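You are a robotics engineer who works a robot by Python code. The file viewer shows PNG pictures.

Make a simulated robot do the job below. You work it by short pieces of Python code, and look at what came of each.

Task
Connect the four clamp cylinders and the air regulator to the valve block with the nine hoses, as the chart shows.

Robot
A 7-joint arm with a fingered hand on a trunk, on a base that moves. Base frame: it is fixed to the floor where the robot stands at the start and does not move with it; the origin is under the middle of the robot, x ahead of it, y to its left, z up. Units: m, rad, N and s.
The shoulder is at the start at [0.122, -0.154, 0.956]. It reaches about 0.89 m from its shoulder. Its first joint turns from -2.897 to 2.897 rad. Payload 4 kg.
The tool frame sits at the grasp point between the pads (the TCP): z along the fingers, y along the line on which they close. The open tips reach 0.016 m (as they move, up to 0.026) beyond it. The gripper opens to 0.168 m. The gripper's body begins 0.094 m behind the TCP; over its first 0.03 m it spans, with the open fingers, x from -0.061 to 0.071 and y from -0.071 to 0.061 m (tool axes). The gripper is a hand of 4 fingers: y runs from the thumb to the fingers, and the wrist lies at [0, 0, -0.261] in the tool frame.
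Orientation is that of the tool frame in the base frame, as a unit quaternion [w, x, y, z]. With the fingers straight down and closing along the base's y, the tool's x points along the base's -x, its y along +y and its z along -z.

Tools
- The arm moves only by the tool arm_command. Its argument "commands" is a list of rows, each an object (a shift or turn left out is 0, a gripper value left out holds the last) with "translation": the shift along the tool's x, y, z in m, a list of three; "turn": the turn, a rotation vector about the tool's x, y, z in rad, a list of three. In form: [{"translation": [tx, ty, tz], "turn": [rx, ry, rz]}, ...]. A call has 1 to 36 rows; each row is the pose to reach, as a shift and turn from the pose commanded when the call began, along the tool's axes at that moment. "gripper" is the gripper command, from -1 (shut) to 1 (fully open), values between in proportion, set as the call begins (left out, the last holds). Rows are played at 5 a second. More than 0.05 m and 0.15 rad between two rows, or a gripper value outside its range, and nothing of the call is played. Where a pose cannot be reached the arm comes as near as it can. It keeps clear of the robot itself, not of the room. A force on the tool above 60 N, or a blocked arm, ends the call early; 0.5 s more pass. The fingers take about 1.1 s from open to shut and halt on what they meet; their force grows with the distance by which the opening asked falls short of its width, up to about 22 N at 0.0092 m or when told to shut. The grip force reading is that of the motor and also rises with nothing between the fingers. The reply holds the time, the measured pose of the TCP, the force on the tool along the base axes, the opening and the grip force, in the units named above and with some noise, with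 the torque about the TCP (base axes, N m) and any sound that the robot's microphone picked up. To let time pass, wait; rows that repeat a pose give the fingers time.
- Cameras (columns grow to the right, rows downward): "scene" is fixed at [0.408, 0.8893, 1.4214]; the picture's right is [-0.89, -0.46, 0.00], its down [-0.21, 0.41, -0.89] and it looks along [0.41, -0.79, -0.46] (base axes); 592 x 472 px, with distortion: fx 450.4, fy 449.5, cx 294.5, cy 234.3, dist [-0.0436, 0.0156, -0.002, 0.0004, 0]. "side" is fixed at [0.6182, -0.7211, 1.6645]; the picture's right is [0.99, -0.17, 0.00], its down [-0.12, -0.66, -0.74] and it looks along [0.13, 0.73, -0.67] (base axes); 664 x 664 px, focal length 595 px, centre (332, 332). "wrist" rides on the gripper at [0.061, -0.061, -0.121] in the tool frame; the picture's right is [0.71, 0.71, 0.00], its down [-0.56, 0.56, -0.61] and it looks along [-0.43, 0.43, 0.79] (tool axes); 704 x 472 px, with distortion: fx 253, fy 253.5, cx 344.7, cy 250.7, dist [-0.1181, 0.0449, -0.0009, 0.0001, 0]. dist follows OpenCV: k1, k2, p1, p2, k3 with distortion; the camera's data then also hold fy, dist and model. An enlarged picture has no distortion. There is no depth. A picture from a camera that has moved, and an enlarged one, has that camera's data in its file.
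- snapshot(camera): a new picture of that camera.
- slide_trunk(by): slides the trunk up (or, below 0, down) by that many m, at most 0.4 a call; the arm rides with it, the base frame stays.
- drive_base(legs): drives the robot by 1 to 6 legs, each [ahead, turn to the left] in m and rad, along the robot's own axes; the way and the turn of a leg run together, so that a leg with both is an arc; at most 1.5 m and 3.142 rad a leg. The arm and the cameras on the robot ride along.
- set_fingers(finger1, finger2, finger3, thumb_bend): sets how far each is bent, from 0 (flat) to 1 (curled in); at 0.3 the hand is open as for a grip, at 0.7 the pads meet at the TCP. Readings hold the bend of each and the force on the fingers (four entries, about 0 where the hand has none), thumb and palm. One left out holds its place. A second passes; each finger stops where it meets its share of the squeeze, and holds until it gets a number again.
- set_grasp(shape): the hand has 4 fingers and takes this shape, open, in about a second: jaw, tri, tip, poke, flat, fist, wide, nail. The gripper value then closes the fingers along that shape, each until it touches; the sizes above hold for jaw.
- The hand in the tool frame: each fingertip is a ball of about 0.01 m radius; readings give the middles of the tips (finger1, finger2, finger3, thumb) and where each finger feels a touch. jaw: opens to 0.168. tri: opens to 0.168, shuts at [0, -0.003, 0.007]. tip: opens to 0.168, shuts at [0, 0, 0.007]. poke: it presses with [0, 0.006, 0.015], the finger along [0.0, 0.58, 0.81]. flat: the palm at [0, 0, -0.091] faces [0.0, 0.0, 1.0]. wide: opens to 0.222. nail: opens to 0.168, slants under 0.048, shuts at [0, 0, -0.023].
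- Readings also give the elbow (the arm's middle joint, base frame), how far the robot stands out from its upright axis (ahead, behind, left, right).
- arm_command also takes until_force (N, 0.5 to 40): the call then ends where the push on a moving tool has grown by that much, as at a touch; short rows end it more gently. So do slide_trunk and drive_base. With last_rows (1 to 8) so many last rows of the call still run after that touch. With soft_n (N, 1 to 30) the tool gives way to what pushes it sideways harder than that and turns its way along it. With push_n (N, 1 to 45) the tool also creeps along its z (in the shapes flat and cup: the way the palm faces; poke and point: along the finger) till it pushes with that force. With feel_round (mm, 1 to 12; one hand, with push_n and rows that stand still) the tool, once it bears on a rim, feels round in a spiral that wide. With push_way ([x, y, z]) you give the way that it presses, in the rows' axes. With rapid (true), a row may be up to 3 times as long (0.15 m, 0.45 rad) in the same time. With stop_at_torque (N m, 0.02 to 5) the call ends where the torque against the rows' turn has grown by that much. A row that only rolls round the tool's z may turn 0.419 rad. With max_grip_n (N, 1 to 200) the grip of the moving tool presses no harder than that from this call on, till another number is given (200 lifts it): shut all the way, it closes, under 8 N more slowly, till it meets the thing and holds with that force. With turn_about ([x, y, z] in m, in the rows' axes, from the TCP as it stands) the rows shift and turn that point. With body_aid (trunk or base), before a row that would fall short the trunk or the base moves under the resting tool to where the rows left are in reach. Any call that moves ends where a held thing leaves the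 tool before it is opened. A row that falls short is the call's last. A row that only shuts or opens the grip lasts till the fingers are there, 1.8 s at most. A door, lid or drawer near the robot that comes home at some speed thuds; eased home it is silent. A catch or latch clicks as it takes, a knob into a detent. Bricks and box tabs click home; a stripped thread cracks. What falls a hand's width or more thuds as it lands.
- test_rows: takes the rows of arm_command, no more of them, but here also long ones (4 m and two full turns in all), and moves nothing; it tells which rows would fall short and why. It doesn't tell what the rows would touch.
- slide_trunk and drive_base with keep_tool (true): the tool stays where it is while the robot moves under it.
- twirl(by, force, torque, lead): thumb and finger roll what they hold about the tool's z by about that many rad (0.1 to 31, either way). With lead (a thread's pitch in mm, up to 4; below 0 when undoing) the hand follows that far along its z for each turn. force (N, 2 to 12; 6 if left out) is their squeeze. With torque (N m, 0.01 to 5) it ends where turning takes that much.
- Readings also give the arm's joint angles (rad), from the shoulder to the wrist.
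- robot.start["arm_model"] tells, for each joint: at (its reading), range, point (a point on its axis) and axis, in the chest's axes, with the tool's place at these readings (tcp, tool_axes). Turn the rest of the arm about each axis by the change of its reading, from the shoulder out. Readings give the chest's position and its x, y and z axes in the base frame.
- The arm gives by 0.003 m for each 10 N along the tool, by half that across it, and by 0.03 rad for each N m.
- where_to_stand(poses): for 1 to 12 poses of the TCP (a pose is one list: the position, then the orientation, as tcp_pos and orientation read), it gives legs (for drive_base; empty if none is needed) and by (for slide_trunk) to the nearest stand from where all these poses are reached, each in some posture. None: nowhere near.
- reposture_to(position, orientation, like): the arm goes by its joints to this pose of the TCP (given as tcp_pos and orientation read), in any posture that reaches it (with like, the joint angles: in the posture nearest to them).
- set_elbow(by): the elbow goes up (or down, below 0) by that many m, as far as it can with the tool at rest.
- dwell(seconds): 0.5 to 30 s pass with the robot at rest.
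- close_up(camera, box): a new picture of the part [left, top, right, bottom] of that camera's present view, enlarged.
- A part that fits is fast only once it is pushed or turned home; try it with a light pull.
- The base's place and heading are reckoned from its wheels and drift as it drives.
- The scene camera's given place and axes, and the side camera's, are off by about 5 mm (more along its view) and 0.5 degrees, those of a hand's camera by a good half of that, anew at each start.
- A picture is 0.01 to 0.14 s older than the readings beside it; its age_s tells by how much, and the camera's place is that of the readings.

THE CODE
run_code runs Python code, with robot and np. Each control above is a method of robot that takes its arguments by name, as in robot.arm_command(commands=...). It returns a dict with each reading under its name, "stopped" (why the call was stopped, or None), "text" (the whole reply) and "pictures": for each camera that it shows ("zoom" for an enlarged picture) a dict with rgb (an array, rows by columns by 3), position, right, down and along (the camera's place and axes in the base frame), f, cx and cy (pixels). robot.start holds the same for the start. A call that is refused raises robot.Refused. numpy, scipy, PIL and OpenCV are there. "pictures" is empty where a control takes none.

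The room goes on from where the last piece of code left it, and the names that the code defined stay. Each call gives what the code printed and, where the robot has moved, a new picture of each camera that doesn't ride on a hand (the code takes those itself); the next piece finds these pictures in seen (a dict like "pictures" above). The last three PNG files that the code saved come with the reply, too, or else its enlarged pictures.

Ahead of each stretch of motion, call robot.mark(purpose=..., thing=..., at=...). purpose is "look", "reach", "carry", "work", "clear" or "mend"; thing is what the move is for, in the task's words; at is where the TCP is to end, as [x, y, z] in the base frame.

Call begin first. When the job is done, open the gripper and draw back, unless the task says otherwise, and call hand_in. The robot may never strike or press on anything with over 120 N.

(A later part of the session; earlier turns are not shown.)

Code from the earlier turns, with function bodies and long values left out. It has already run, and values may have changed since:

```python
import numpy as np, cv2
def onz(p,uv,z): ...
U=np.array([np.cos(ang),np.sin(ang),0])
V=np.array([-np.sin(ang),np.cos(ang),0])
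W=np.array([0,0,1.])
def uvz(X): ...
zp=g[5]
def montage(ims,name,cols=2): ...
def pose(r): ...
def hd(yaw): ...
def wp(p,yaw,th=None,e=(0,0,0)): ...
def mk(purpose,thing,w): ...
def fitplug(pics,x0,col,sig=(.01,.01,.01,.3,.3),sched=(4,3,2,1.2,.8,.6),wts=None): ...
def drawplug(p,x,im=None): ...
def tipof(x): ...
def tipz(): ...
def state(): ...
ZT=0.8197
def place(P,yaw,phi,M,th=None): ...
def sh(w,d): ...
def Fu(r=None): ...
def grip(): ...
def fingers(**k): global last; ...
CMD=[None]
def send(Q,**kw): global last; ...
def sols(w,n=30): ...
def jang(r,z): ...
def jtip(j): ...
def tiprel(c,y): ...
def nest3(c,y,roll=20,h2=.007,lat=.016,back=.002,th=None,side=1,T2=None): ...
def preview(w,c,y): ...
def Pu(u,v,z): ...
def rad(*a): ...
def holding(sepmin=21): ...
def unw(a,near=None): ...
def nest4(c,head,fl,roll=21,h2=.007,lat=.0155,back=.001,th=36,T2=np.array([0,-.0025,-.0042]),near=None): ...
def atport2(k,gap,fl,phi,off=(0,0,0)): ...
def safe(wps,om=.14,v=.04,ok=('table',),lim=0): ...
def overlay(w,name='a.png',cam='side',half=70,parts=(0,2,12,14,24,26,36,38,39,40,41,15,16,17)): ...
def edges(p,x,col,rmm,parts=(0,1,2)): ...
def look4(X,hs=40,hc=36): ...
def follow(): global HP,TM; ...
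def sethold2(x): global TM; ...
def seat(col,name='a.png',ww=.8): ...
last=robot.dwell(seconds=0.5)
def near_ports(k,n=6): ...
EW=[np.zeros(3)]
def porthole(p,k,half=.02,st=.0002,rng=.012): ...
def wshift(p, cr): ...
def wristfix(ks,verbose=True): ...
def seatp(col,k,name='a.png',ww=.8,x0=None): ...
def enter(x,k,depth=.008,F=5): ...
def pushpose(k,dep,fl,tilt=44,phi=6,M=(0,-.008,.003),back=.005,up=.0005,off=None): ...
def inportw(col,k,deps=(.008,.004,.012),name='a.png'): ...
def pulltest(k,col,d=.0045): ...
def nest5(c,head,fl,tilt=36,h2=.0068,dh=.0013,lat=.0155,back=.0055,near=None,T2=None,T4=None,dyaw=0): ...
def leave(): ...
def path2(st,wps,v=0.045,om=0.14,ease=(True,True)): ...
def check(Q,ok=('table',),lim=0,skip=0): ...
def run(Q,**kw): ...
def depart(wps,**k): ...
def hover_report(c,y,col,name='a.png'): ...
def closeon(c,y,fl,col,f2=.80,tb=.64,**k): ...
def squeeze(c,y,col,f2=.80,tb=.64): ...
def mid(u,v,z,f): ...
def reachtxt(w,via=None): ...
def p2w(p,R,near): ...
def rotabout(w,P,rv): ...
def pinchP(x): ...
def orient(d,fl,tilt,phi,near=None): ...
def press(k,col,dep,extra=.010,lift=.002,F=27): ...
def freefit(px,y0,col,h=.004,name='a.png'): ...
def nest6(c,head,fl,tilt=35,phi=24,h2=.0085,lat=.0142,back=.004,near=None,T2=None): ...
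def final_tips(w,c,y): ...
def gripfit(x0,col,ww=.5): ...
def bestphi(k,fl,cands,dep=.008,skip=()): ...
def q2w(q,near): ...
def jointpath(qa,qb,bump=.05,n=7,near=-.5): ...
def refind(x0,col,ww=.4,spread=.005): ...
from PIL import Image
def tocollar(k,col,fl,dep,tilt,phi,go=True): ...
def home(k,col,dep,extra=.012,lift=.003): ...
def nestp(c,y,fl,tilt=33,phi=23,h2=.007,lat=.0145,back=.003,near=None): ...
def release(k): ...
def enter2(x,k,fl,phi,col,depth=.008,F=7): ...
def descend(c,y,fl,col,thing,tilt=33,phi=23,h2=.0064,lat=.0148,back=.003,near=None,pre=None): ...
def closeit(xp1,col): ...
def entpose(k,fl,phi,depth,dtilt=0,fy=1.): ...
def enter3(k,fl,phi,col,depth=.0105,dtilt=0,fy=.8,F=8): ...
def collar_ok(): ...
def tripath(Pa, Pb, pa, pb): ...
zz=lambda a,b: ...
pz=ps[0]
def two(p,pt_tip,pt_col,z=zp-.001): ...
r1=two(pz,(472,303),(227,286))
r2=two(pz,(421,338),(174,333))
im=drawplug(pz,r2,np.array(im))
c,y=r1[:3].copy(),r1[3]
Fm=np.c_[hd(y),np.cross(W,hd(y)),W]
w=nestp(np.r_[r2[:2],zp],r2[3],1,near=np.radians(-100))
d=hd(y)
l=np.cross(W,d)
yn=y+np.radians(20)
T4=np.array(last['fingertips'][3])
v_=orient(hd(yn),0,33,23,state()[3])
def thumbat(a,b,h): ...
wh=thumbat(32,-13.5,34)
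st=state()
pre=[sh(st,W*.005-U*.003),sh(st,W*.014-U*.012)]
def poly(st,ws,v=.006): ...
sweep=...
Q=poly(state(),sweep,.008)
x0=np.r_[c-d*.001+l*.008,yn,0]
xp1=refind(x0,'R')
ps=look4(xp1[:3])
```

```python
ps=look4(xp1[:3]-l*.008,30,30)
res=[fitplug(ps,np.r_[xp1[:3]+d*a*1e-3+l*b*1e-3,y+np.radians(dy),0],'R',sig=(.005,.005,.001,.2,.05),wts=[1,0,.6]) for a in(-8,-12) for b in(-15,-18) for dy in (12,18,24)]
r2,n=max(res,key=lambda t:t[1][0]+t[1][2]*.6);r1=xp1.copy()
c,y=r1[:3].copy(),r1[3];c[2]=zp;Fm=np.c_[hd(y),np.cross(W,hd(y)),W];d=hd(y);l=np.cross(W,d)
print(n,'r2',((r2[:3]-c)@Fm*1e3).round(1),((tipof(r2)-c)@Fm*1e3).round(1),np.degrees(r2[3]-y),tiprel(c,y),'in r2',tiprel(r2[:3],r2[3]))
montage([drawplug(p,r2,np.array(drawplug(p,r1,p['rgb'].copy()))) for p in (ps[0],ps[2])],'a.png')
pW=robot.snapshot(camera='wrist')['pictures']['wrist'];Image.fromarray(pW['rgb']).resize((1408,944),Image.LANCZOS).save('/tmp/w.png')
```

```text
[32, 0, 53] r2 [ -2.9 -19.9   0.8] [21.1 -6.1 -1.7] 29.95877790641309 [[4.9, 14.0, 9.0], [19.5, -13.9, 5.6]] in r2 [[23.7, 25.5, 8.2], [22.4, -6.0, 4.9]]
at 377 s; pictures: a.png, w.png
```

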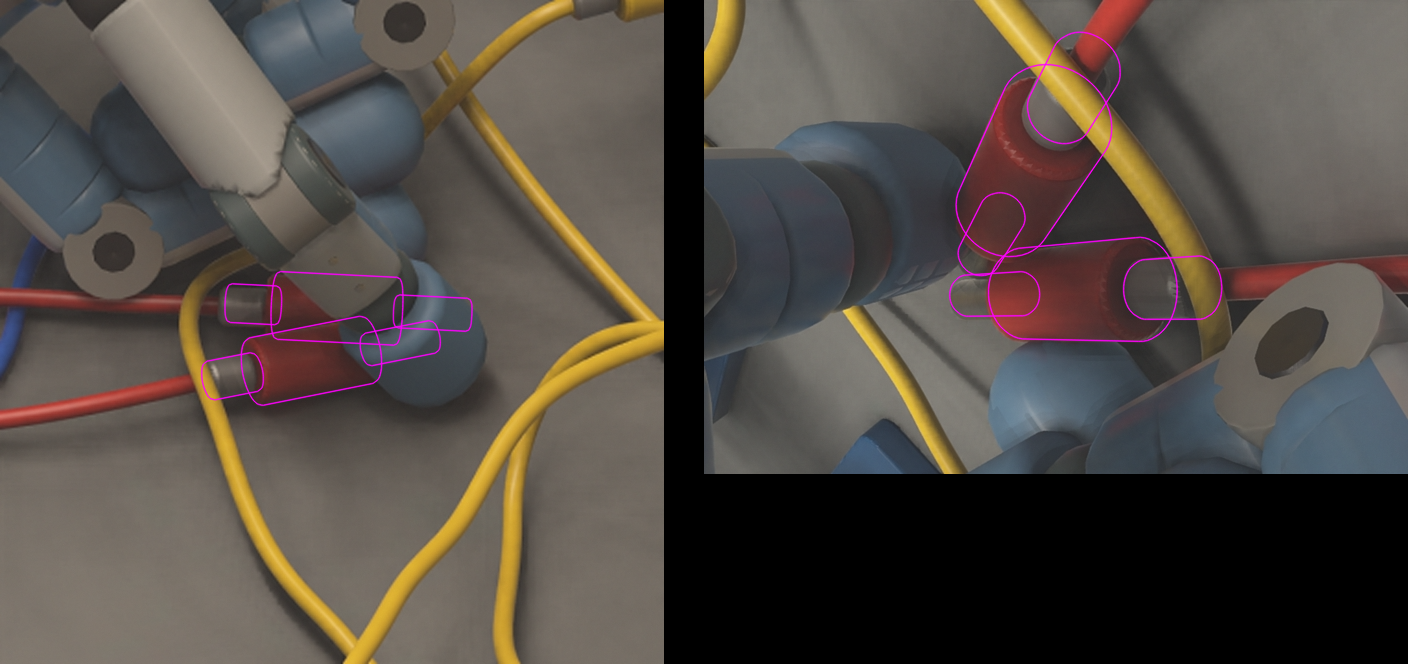

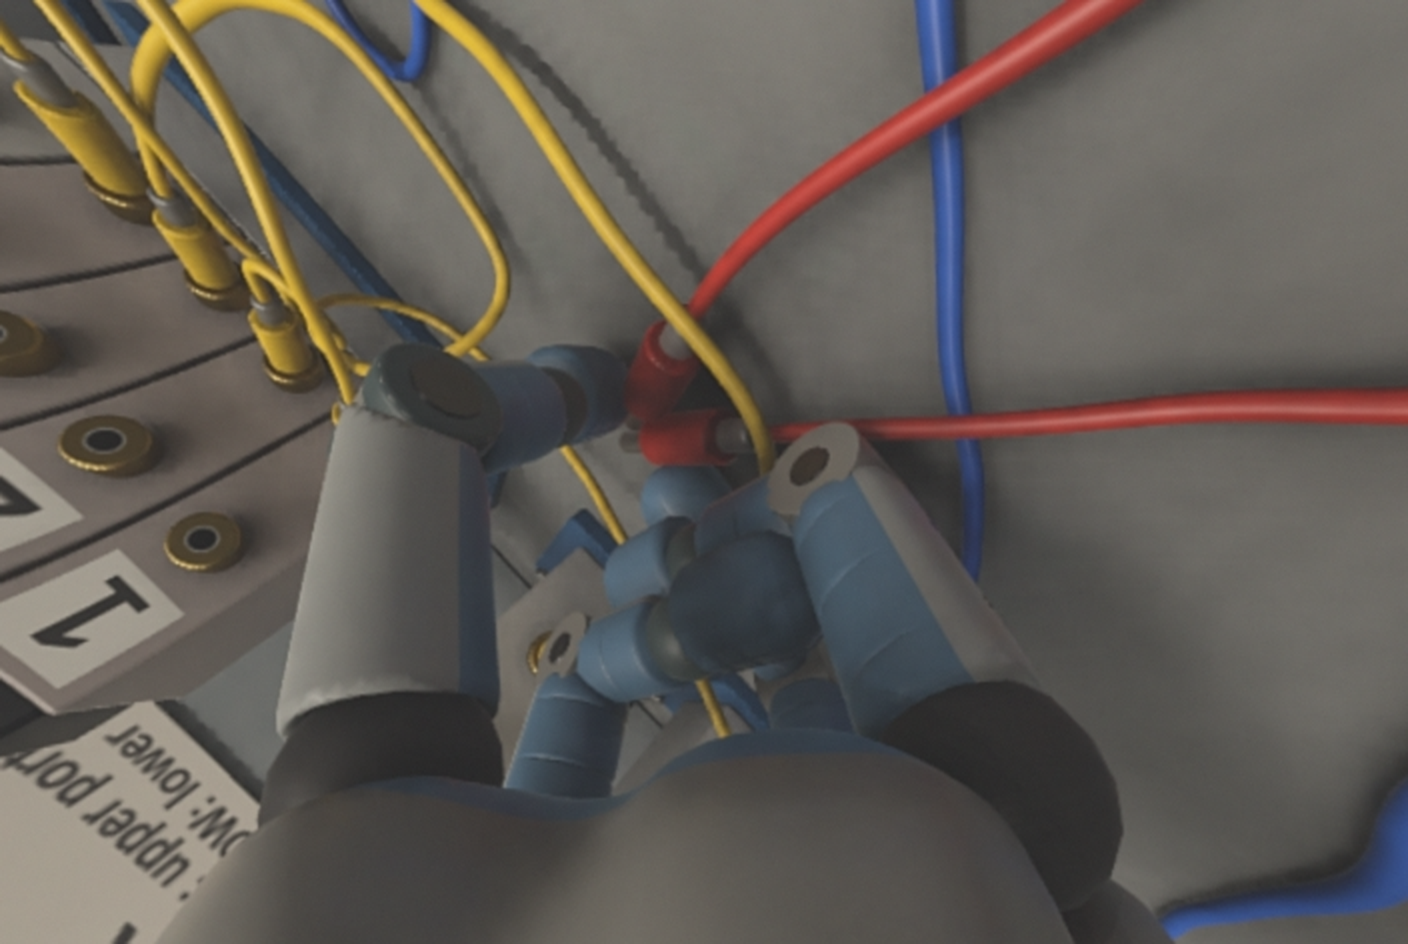

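```python
T4=np.array([0,-.0347,.0062]);yn=y+np.radians(12)
def thumbat(a,b,h,ph=23,yy=None):
    v_=orient(hd(yn if yy is None else yy),0,33,ph,state()[3]);return place(c+d*a*1e-3+l*b*1e-3+W*h*1e-3,v_[0],np.radians(ph),T4,v_[1])
st=state()
Q1=[sh(st,W*.004),sh(st,W*.012)];Q1+=path2(Q1[-1],[thumbat(10,-13,30,16),thumbat(-20,-12,30,5),thumbat(-20,-12,17,5)],v=.015,om=.1)
sweep=[thumbat(-20,-12,12,5),thumbat(-14,-22,9,5),thumbat(-5,-32,7.5,5)]
Q2=poly(Q1[-1],sweep,.006)
if check(Q1+Q2,skip=2):
    mk('mend','red hose plugs: part them',Q2[-1]);run(Q1);print(tiprel(c,y))
    run(Q2,until_force=7);print(Fu(),tiprel(c,y));grip()
    ps=look4(c-l*.012,36,30);montage([p['rgb'] for p in (ps[0],ps[2])],'b.png')
```

```text
16 every row is in reach {'table': (2.4, 15, 36)}
t 380.2 G uvz [0.8096 0.2081 0.8398] yaw/tilt/roll [-7.7 33.3  5.1] F [-0.1, 0.1, 0.4]  q [-0.33 -1.15  1.29  0.76  1.08  0.91 -0.88]
[[-32.6, 17.0, 26.5], [-21.4, -11.5, 15.9]]
t 382.1 G uvz [0.817  0.1819 0.8322] yaw/tilt/roll [-7.1 33.3  5.1] F [0.4, 0.9, 0.1]  q [-0.18 -1.28  1.29  0.8   1.03  0.88 -0.84]
[0.6 0.8 0.1] [[-13.7, -2.7, 18.9], [-2.3, -31.2, 8.3]]
  ff [0.0, 0.0, 0.0, 0.0, 0.0, 0.1] bend [0.88, 0.78, 1.0, 0.58] slant [58, 32] sep 32.4 chord None tips [[-5.0, -8.7], [-33.6, 6.6]] touch-tip [None, None]
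at 382 s; pictures: scene, side, b.png
```

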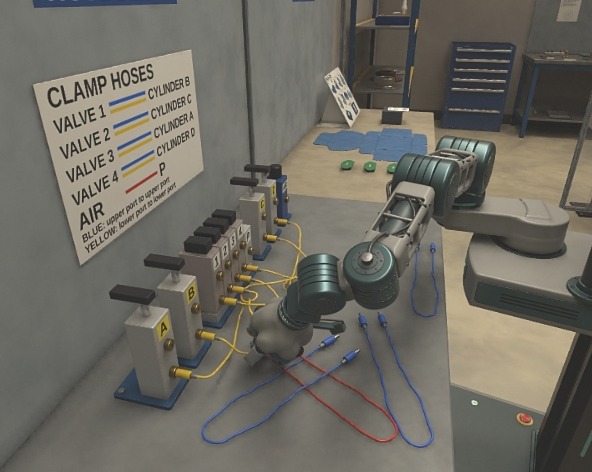

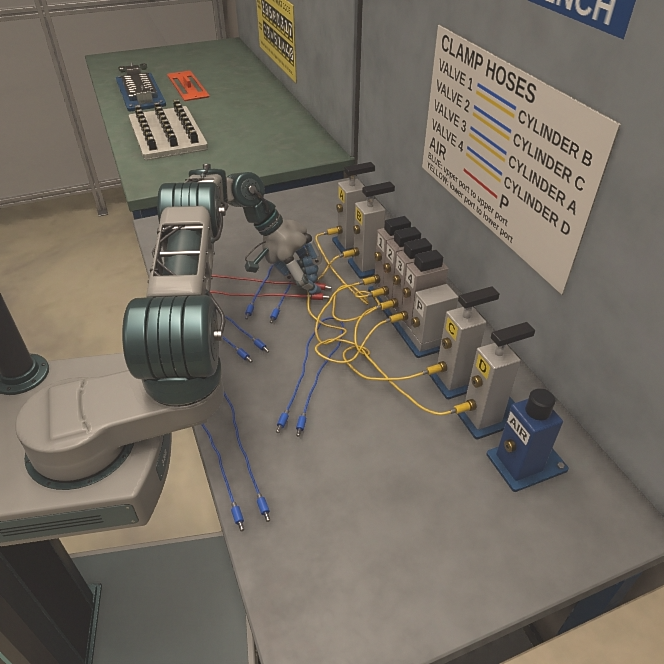

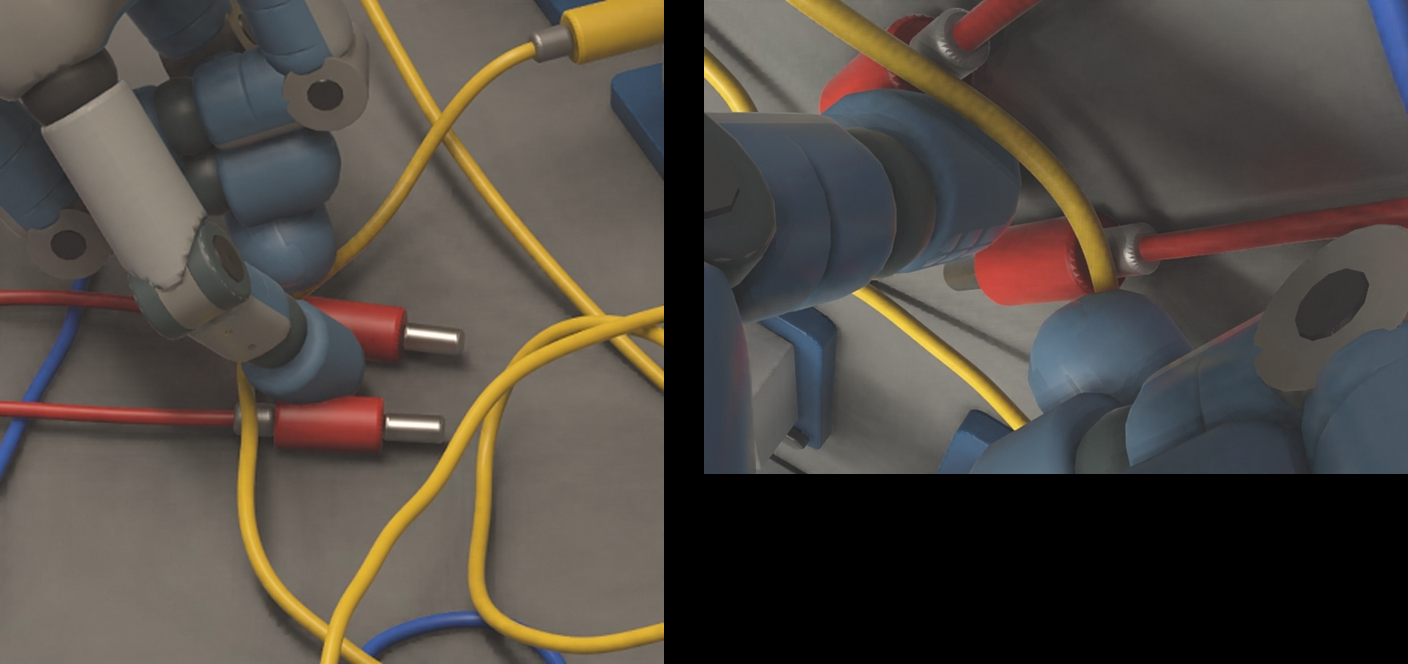

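```python
pz=ps[0]
r2=two(pz,(445,429),(235,420));a_=onz(pz,(464,343),zp-.001);b_=onz(pz,(320,322),zp-.001);dd=(a_-b_)/np.linalg.norm(a_-b_)
r1=np.r_[a_-dd*.0278,np.arctan2(dd[1],dd[0]),0]
r1,n=fitplug(ps,r1,'R',sig=(.004,.004,.001,.15,.05),wts=[1,0,.5]);print(n,uvz(r1[:3]),np.degrees(r1[3:]),uvz(r2[:3]),np.degrees(r2[3]))
montage([drawplug(p,r2,np.array(drawplug(p,r1,p['rgb'].copy()))) for p in (ps[0],ps[2])],'a.png')
c,y=r1[:3].copy(),r1[3];c[2]=zp;Fm=np.c_[hd(y),np.cross(W,hd(y)),W];d=hd(y);l=np.cross(W,d)
print(tiprel(c,y),((r2[:3]-c)@Fm*1e3).round(1))
for hh in (-18,-14,-10,-6):
  for ph,tl in ((17,33),(20,33),(23,33),(20,38),(23,40),(23,28)):
    w=nestp(c,np.radians(hh),0,phi=ph,tilt=tl);print(hh,ph,tl,reachtxt(w)[:22],end=' | ')
  print()
```

```text
length 51.0
[55, 1, 22] [0.8203 0.1698 0.8241] [-15.2288  -4.1341] [0.8024 0.1344 0.8257] -13.750460451631016
[[-16.7, 4.5, 18.9], [-5.6, -24.0, 8.3]] [  0.2 -39.7  -1. ]
-18 17 33 every row is in reach | -18 20 33 would fall short: row  | -18 23 33 would fall short: row  | -18 20 38 would fall short: row  | -18 23 40 would fall short: row  | -18 23 28 would fall short: row  | 
-14 17 33 every row is in reach | -14 20 33 every row is in reach | -14 23 33 would fall short: row  | -14 20 38 every row is in reach | -14 23 40 every row is in reach | -14 23 28 would fall short: row  | 
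-10 17 33 every row is in reach | -10 20 33 every row is in reach | -10 23 33 every row is in reach | -10 20 38 every row is in reach | -10 23 40 every row is in reach | -10 23 28 would fall short: row  | 
-6 17 33 every row is in reach | -6 20 33 every row is in reach | -6 23 33 every row is in reach | -6 20 38 every row is in reach | -6 23 40 every row is in reach | -6 23 28 every row is in reach |
at 382 s; pictures: scene, side, a.png
```

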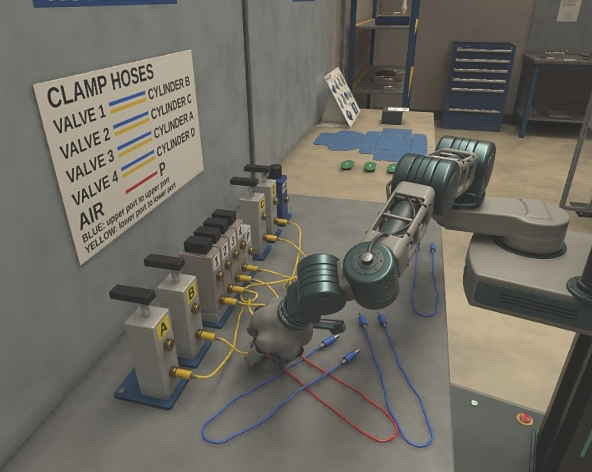

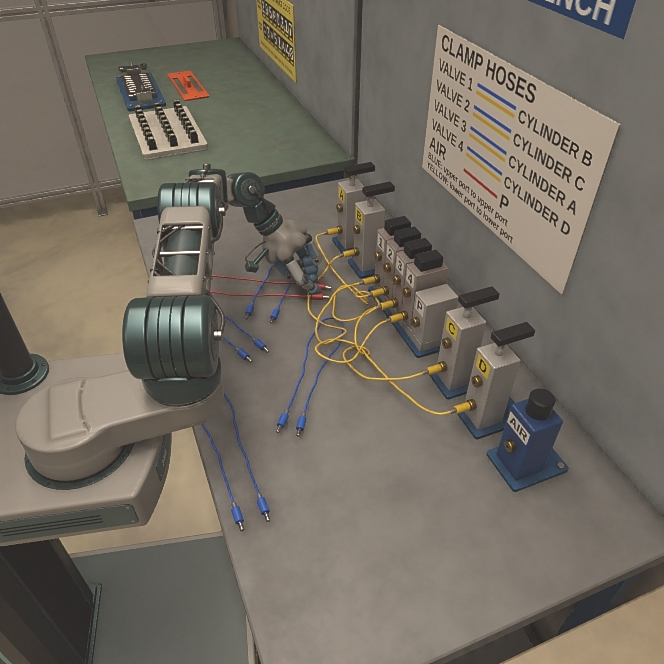

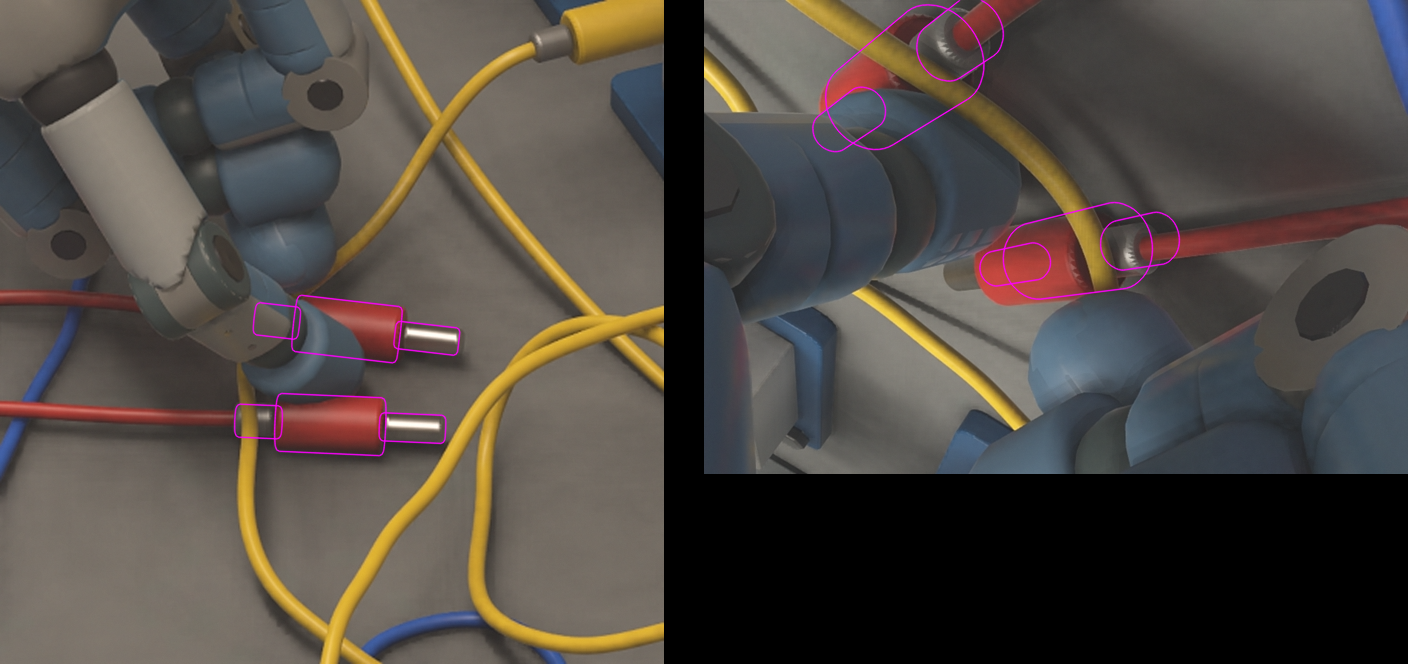

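```python
a_=onz(pz,(464,343),zp-.001);c=a_-hd(y)*.0278;c[2]=zp
st=state();T2=np.array(last['fingertips'][1]);hh=np.radians(-9)
def nest7(c,y,hh,fl,tilt,phi,a,b,h,T2):
    v_=orient(hd(hh),fl,tilt,phi,state()[3]);return place(c+hd(y)*a*1e-3+np.cross(W,hd(y))*b*1e-3*(-1)**fl+W*h*1e-3,v_[0],np.radians(phi),T2,v_[1])
wn=nest7(c,y,hh,0,35,21.5,-1.5,15,7.2,T2)
ws=[nest7(c,y,hh,0,34,7,-8,12,19,T2),nest7(c,y,hh,0,35,14,-2,15,14,T2),wn]
Q=path2(st,ws,v=.007,om=.06,ease=(True,True))+[wn]
preview(wn,c,y)
if check(Q):
    mk('reach','red hose plug for port P',wn);run(Q,until_force=7);print(Fu(),tipz(),tiprel(c,y));grip()
    xp1=refind(np.r_[c,y,0],'R');print(tiprel(xp1[:3],xp1[3]))
    ps=look4(c,30,30);montage([p['rgb'] for p in (ps[0],ps[2])],'b.png')
```

```text
tips [[-1.5, 15.0, 7.2], [7.5, -16.0, 4.1]] knuckles [[-54.0, 20.0, 6.0], [-20.0, 72.0, 16.0], [8.0, 34.0, 52.0], [-23.0, -34.0, 53.0]] low -0.5 2
9 every row is in reach {'table': (-0.5, 7, 2)}
t 384.4 G uvz [0.834  0.1746 0.8226] yaw/tilt/roll [-3.5 35.  20.9] F [1.0, 0.0, 1.9]  q [-0.9  -0.41  1.39  0.74  1.24  0.88 -1.16]
[ 1.  -0.2  1.9] [9.4 5.9] [[-1.3, 14.7, 9.4], [8.2, -16.6, 5.9]]
  ff [0.0, 0.0, 0.1, 0.0, 0.4, 0.1] bend [0.88, 0.78, 1.0, 0.58] slant [58, 31] sep 32.9 chord None tips [[-5.0, -8.7], [-33.8, 7.2]] touch-tip [None, None]
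[0.8196 0.1633 0.8274] [-24.1  -2.6] [28, 0, 64]
[[-4.0, 15.2, 8.8], [10.1, -14.3, 5.2]]
at 385 s; pictures: scene, side, a.png, b.png
```

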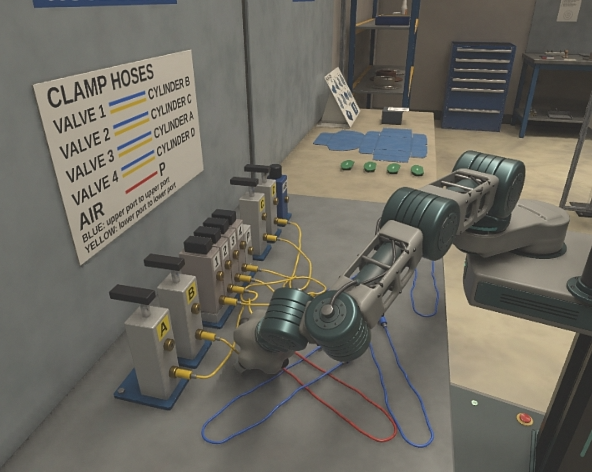

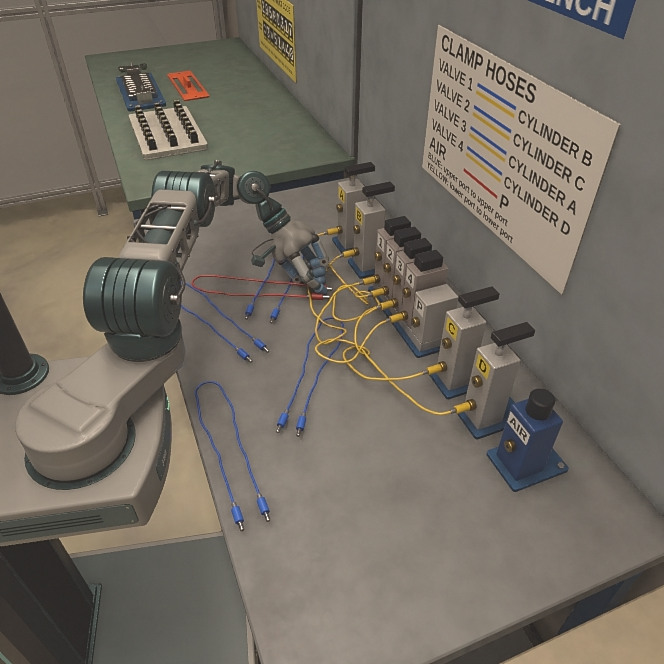

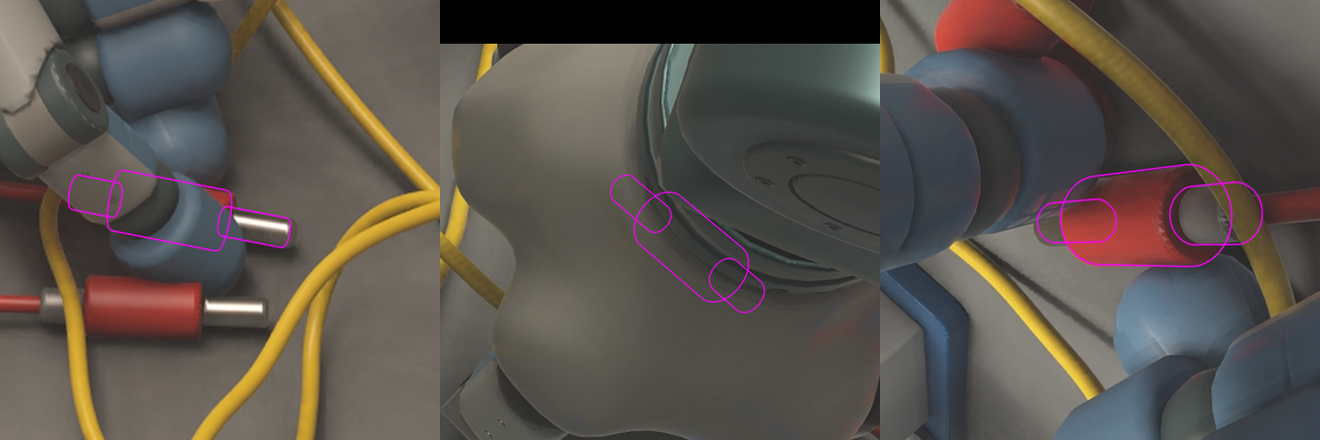

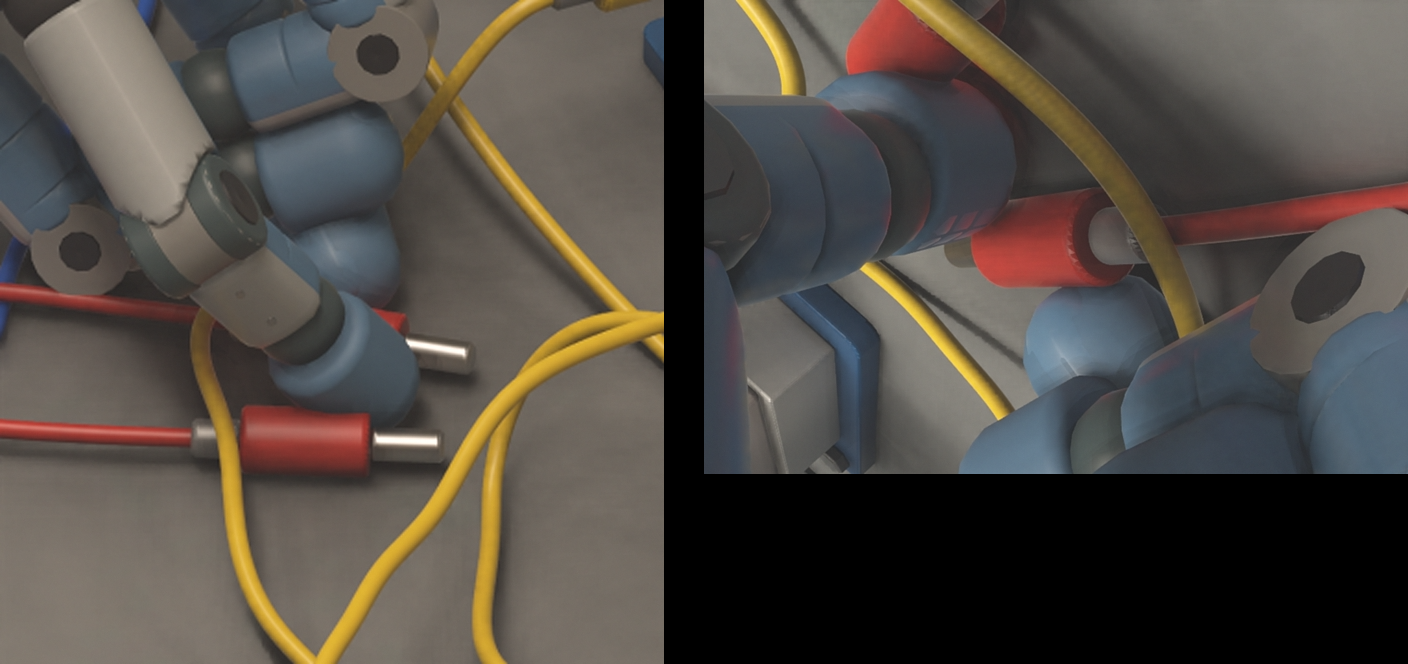

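```python
c,y=xp1[:3].copy(),xp1[3];c[2]=zp
wn=nest7(c,y,np.radians(-10),0,33.3,23,-7.5,14.2,7.0,T2);preview(wn,c,y)
Q=[(state()+wn)/2,wn,wn]
if check(Q):
    run(Q,until_force=7);print(Fu(),tipz(),tiprel(c,y))
    if tipz()[0]<8.8:
        fingers(finger2=.82,thumb_bend=.637);ps,x=gripfit(np.r_[c,y+.12,0],'R',ww=.8)
        ps=look4(c,30,30);montage([p['rgb'] for p in (ps[0],ps[2])],'b.png')
```

```text
tips [[-7.5, 14.2, 7.0], [6.0, -15.7, 4.3]] knuckles [[-61.0, 13.0, 7.0], [-33.0, 68.0, 15.0], [1.0, 36.0, 50.0], [-22.0, -35.0, 54.0]] low -0.0 12
3 every row is in reach {'table': (-0.0, 1, 12)}
t 385.9 G uvz [0.8288 0.1741 0.8201] yaw/tilt/roll [-2.9 33.8 22.8] F [1.3, 0.3, 3.5]  q [-1.13 -0.1   1.4   0.7   1.25  0.88 -1.25]
[1.3 0.  3.5] [7.1 4.3] [[-7.9, 12.2, 7.1], [5.3, -17.0, 4.3]]
  ff [0.1, 0.0, 0.0, 0.0, 12.0, 0.0] bend [0.88, 0.78, 1.0, 0.62] slant [58, 31] sep 31.0 chord None tips [[-5.0, -8.7], [-30.5, 8.9]] touch-tip [None, [4.5, -0.1, 10.3]]
F [ 0.  -0.4  9. ] plug moved [-1.7 -1.9  0.2] [ 3.2 -1. ] [28, 0, 48] tips [[-5.8, 15.1, 8.3], [3.1, -14.1, 3.1]] tipz [8.5 3.3] [None, {'ax': (5.5), 'rad': (19.3), 'ang': -22}]
HP [ 0.0022 -0.0163  0.0053] HDIR [-0.8063  0.0434  0.59  ]
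at 387 s; pictures: scene, side, a.png, b.png
```

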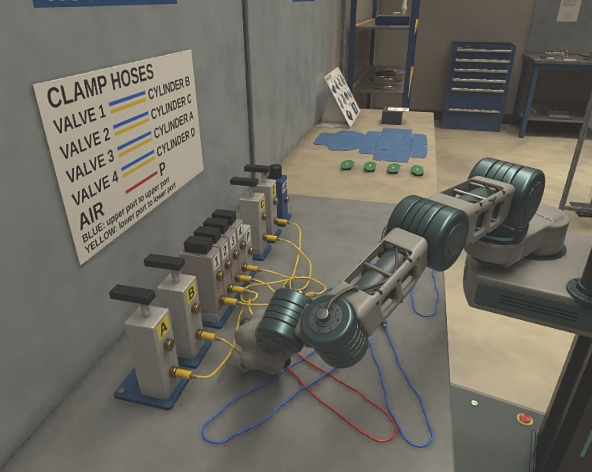

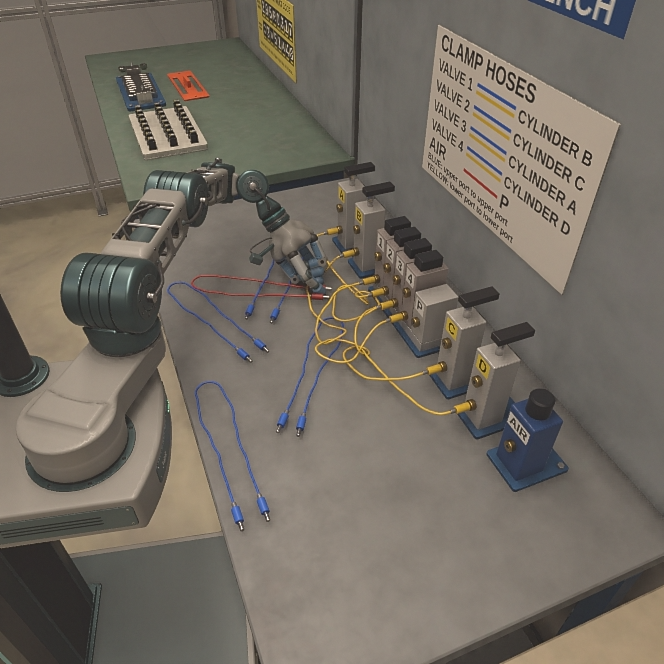

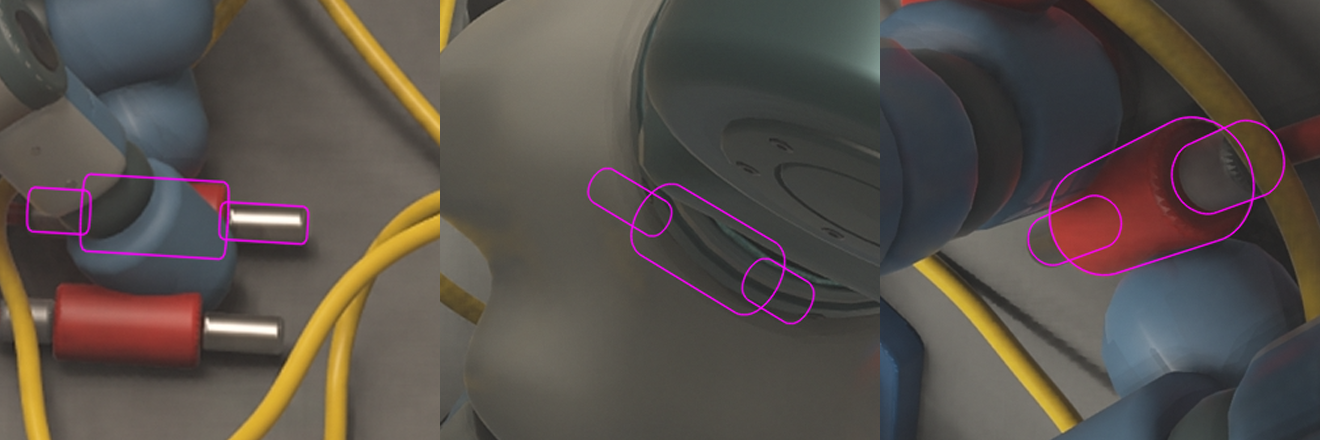

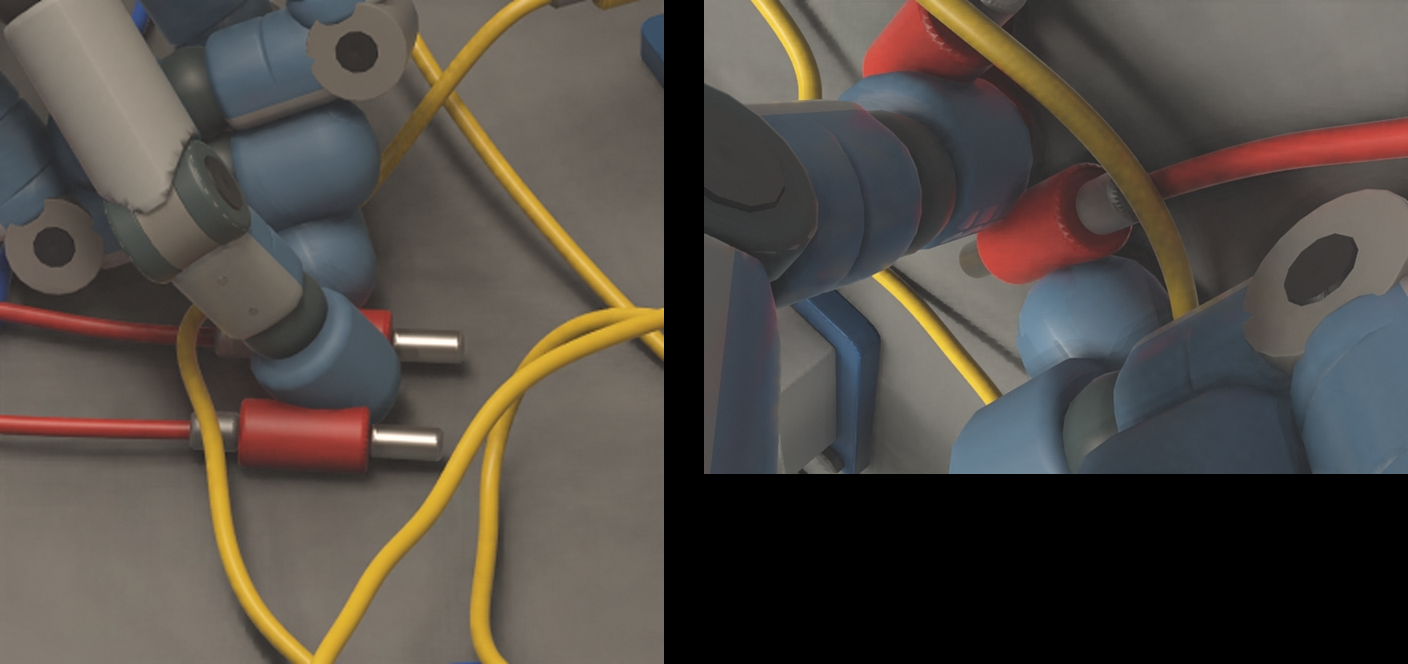

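```python
print(uvz(CMD[0][0]-pose(last)[0])*1e3)
st=state();cz=(CMD[0][0]-pose(last)[0])[2]
send([sh(st,W*(cz+.002))]*3);print(Fu(),tipz());grip()
if last['finger forces'][1]<8: fingers(finger2=.82,thumb_bend=.637)
ps,x=gripfit(np.r_[c,y+.2,0],'R',ww=.8)
```

```text
[ 2.5297  1.7664 -1.5396]
[ 2.  -0.1  6.6] [9.7 3.8]
  ff [0.0, 5.1, 0.0, 0.0, 8.8, 0.0] bend [0.88, 0.78, 1.0, 0.63] slant [58, 31] sep 30.1 chord 34.2 tips [[-5.0, -8.7], [-29.0, 9.4]] touch-tip [[3.7, 1.8, 1.1], [3.7, 0.9, 6.5]]
  ff [0.0, 14.9, 0.1, 0.0, 20.4, 0.1] bend [0.88, 0.77, 1.0, 0.63] slant [55, 34] sep 27.1 chord 16.8 tips [[-1.5, -5.9], [-24.9, 7.7]] touch-tip [[1.3, -2.8, 7.9], [1.7, 5.4, 1.5]]
F [ 0.5 -2.   7.7] plug moved [-1.6 -0.2 -0.8] [-0.4 -0.4] [29, 0, 40] tips [[-2.5, 12.9, 7.1], [4.0, -13.2, 4.3]] tipz [6.3 3.5] [{'ax': (0.9), 'rad': (7.8), 'ang': 10}, {'ax': (3.8), 'rad': (8.8), 'ang': 3}]
HP [ 0.0036 -0.0112  0.0047] HDIR [-0.8062  0.0503  0.5895]
at 389 s; pictures: scene, side, a.png
```

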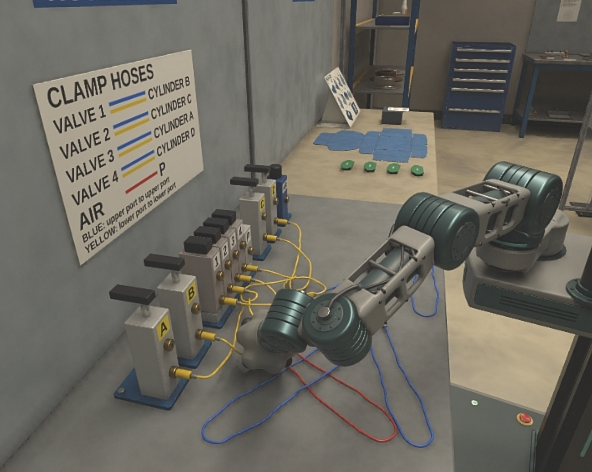

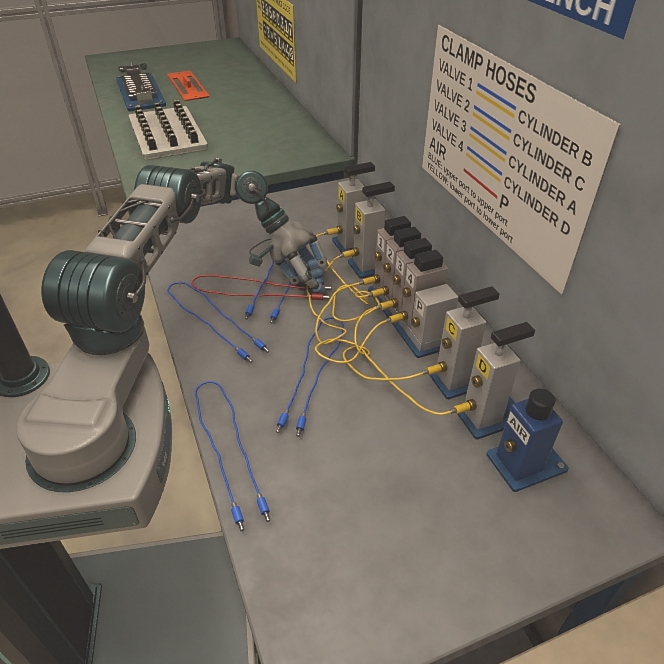

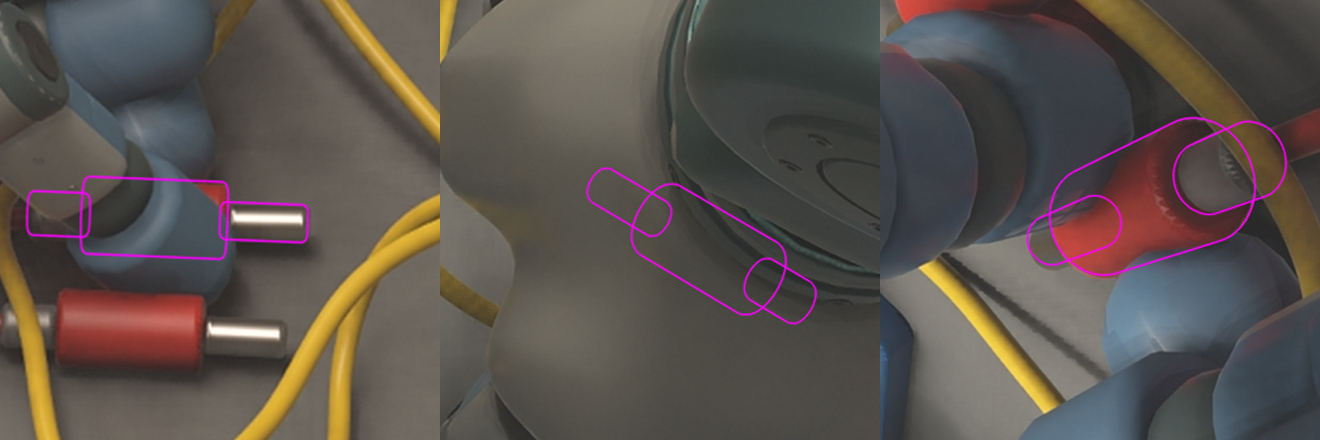

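```python
k='P';PHI=bestphi(k,0,[0,4,8,12,16])
PHI=6
st=state();we=atport2(k,.012,0,PHI)
pre=[sh(st,W*.004),sh(st,W*.014+U*.002)]
def wl(u,v,z,yaw,ph,tilt=None): return wp(Pu(u,v,z),np.radians(yaw),st[4] if tilt is None else np.radians(tilt),(np.radians(ph),0,0))
ws=[wl(.838,.165,.875,-5,17),wl(.835,.10,.915,-18,8),wl(.83,-.03,.918,-25,6),wl(.84,-.09,.908,-5,6),sh(we,-U*.02+W*.005),we]
Q=pre+path2(pre[-1],ws,v=.028,om=.12)
if check(Q,skip=2):
    mk('carry','red hose plug to port P',we)
    run(Q);grip()
    if holding(): ps,x=seatp('R',k)
```

```text
0 [ 9.1 36.2] {}
4 [11.4 36.3] {}
8 [13.8 36.2] {}
12 [16.2 36.1] {}
16 [18.5 35.8] {}
19 every row is in reach {}
t 393.4 G uvz [ 0.8868 -0.0755  0.8878] yaw/tilt/roll [13.3 36.6  6.1] F [-0.4, 0.0, 0.8]  q [-1.59  1.41  0.62  1.82  0.07  0.06 -1.63]
  ff [0.1, 17.1, 0.0, 0.0, 14.1, 0.1] bend [0.88, 0.76, 1.0, 0.63] slant [52, 37] sep 25.5 chord 13.9 tips [[1.1, -3.9], [-22.3, 6.1]] touch-tip [[1.8, -3.1, 8.2], [-0.2, 6.7, 0.6]]
ports ['3u', 'Cu'] resid [0. 0.] hand error uvz [-0.4 -0.3 -1. ] deg [ 0.06  0.   -0.01]
[30, 16, 63] depth/left/up [-8.4  2.5 -0.6] yaw/pitch [-0.8  8.2]
at 394 s; pictures: scene, side, a.png
```

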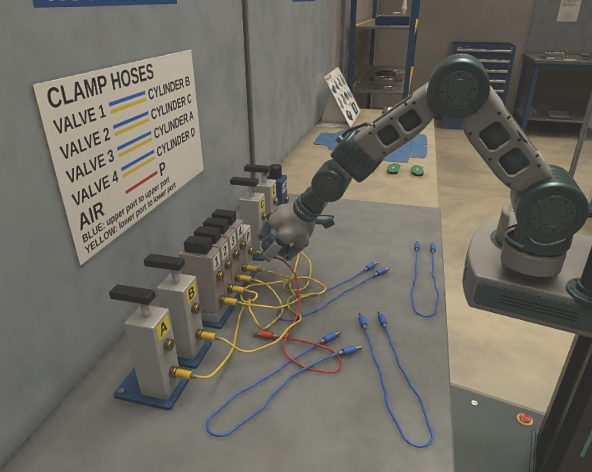

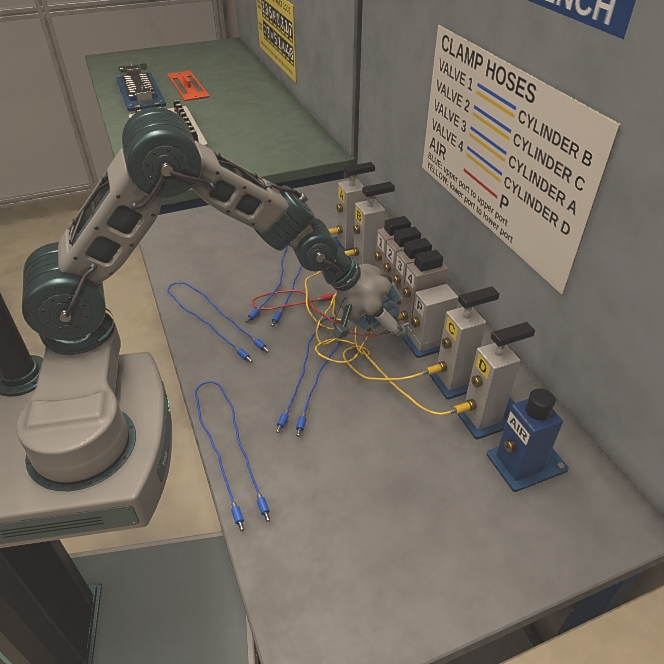

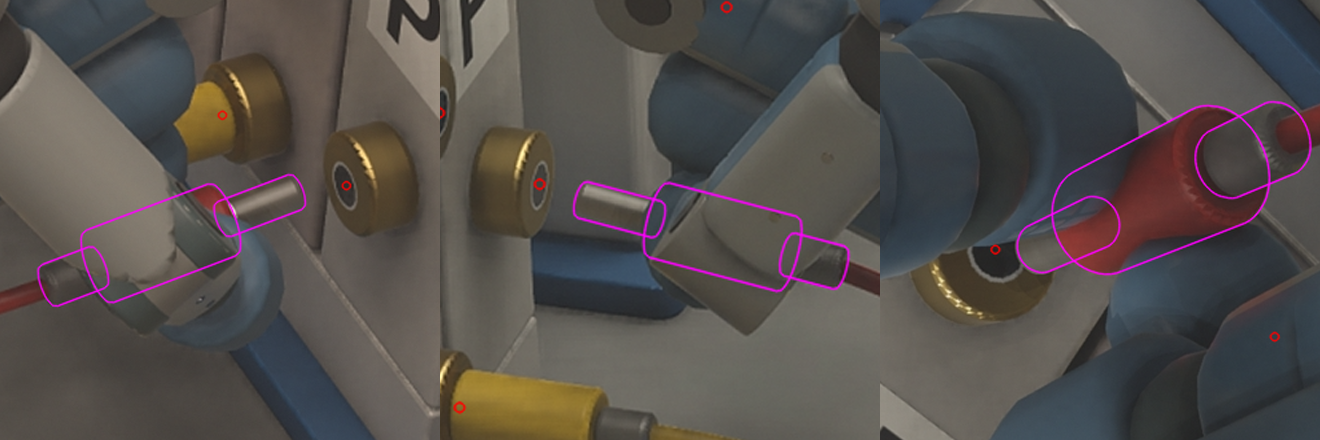

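```python
sethold2(np.r_[x[:3]-EW[0],x[3:]])
dep,x=enter3(k,0,PHI,'R',.0115,2.,.8,F=9)
```

```text
7 every row is in reach {'valves': (4.8, 6, 26), 'port P': (5.0, 6, 36)}
t 395.5 G uvz [ 0.904  -0.0792  0.891 ] yaw/tilt/roll [13.9 30.4  5.9] F [-6.3, -2.0, 2.2]  q [-1.48  1.3   0.64  1.69  0.07  0.27 -1.66]
  ff [0.0, 15.7, 0.0, 0.0, 15.0, 0.0] bend [0.88, 0.75, 1.0, 0.64] slant [52, 38] sep 23.9 chord 13.2 tips [[1.1, -3.9], [-20.9, 5.5]] touch-tip [[3.6, -1.9, 8.9], [-0.3, 7.4, 1.5]]
[-6.6 -0.7  2.2]
ports ['Cu'] resid [0.] hand error uvz [ 0.1  0.7 -1. ] deg [0.02 0.   0.  ]
[22, 15, 43] depth/left/up [ 8.4 -0.  -0.4] yaw/pitch [1.  2.1]
at 396 s; pictures: scene, side, a.png
```

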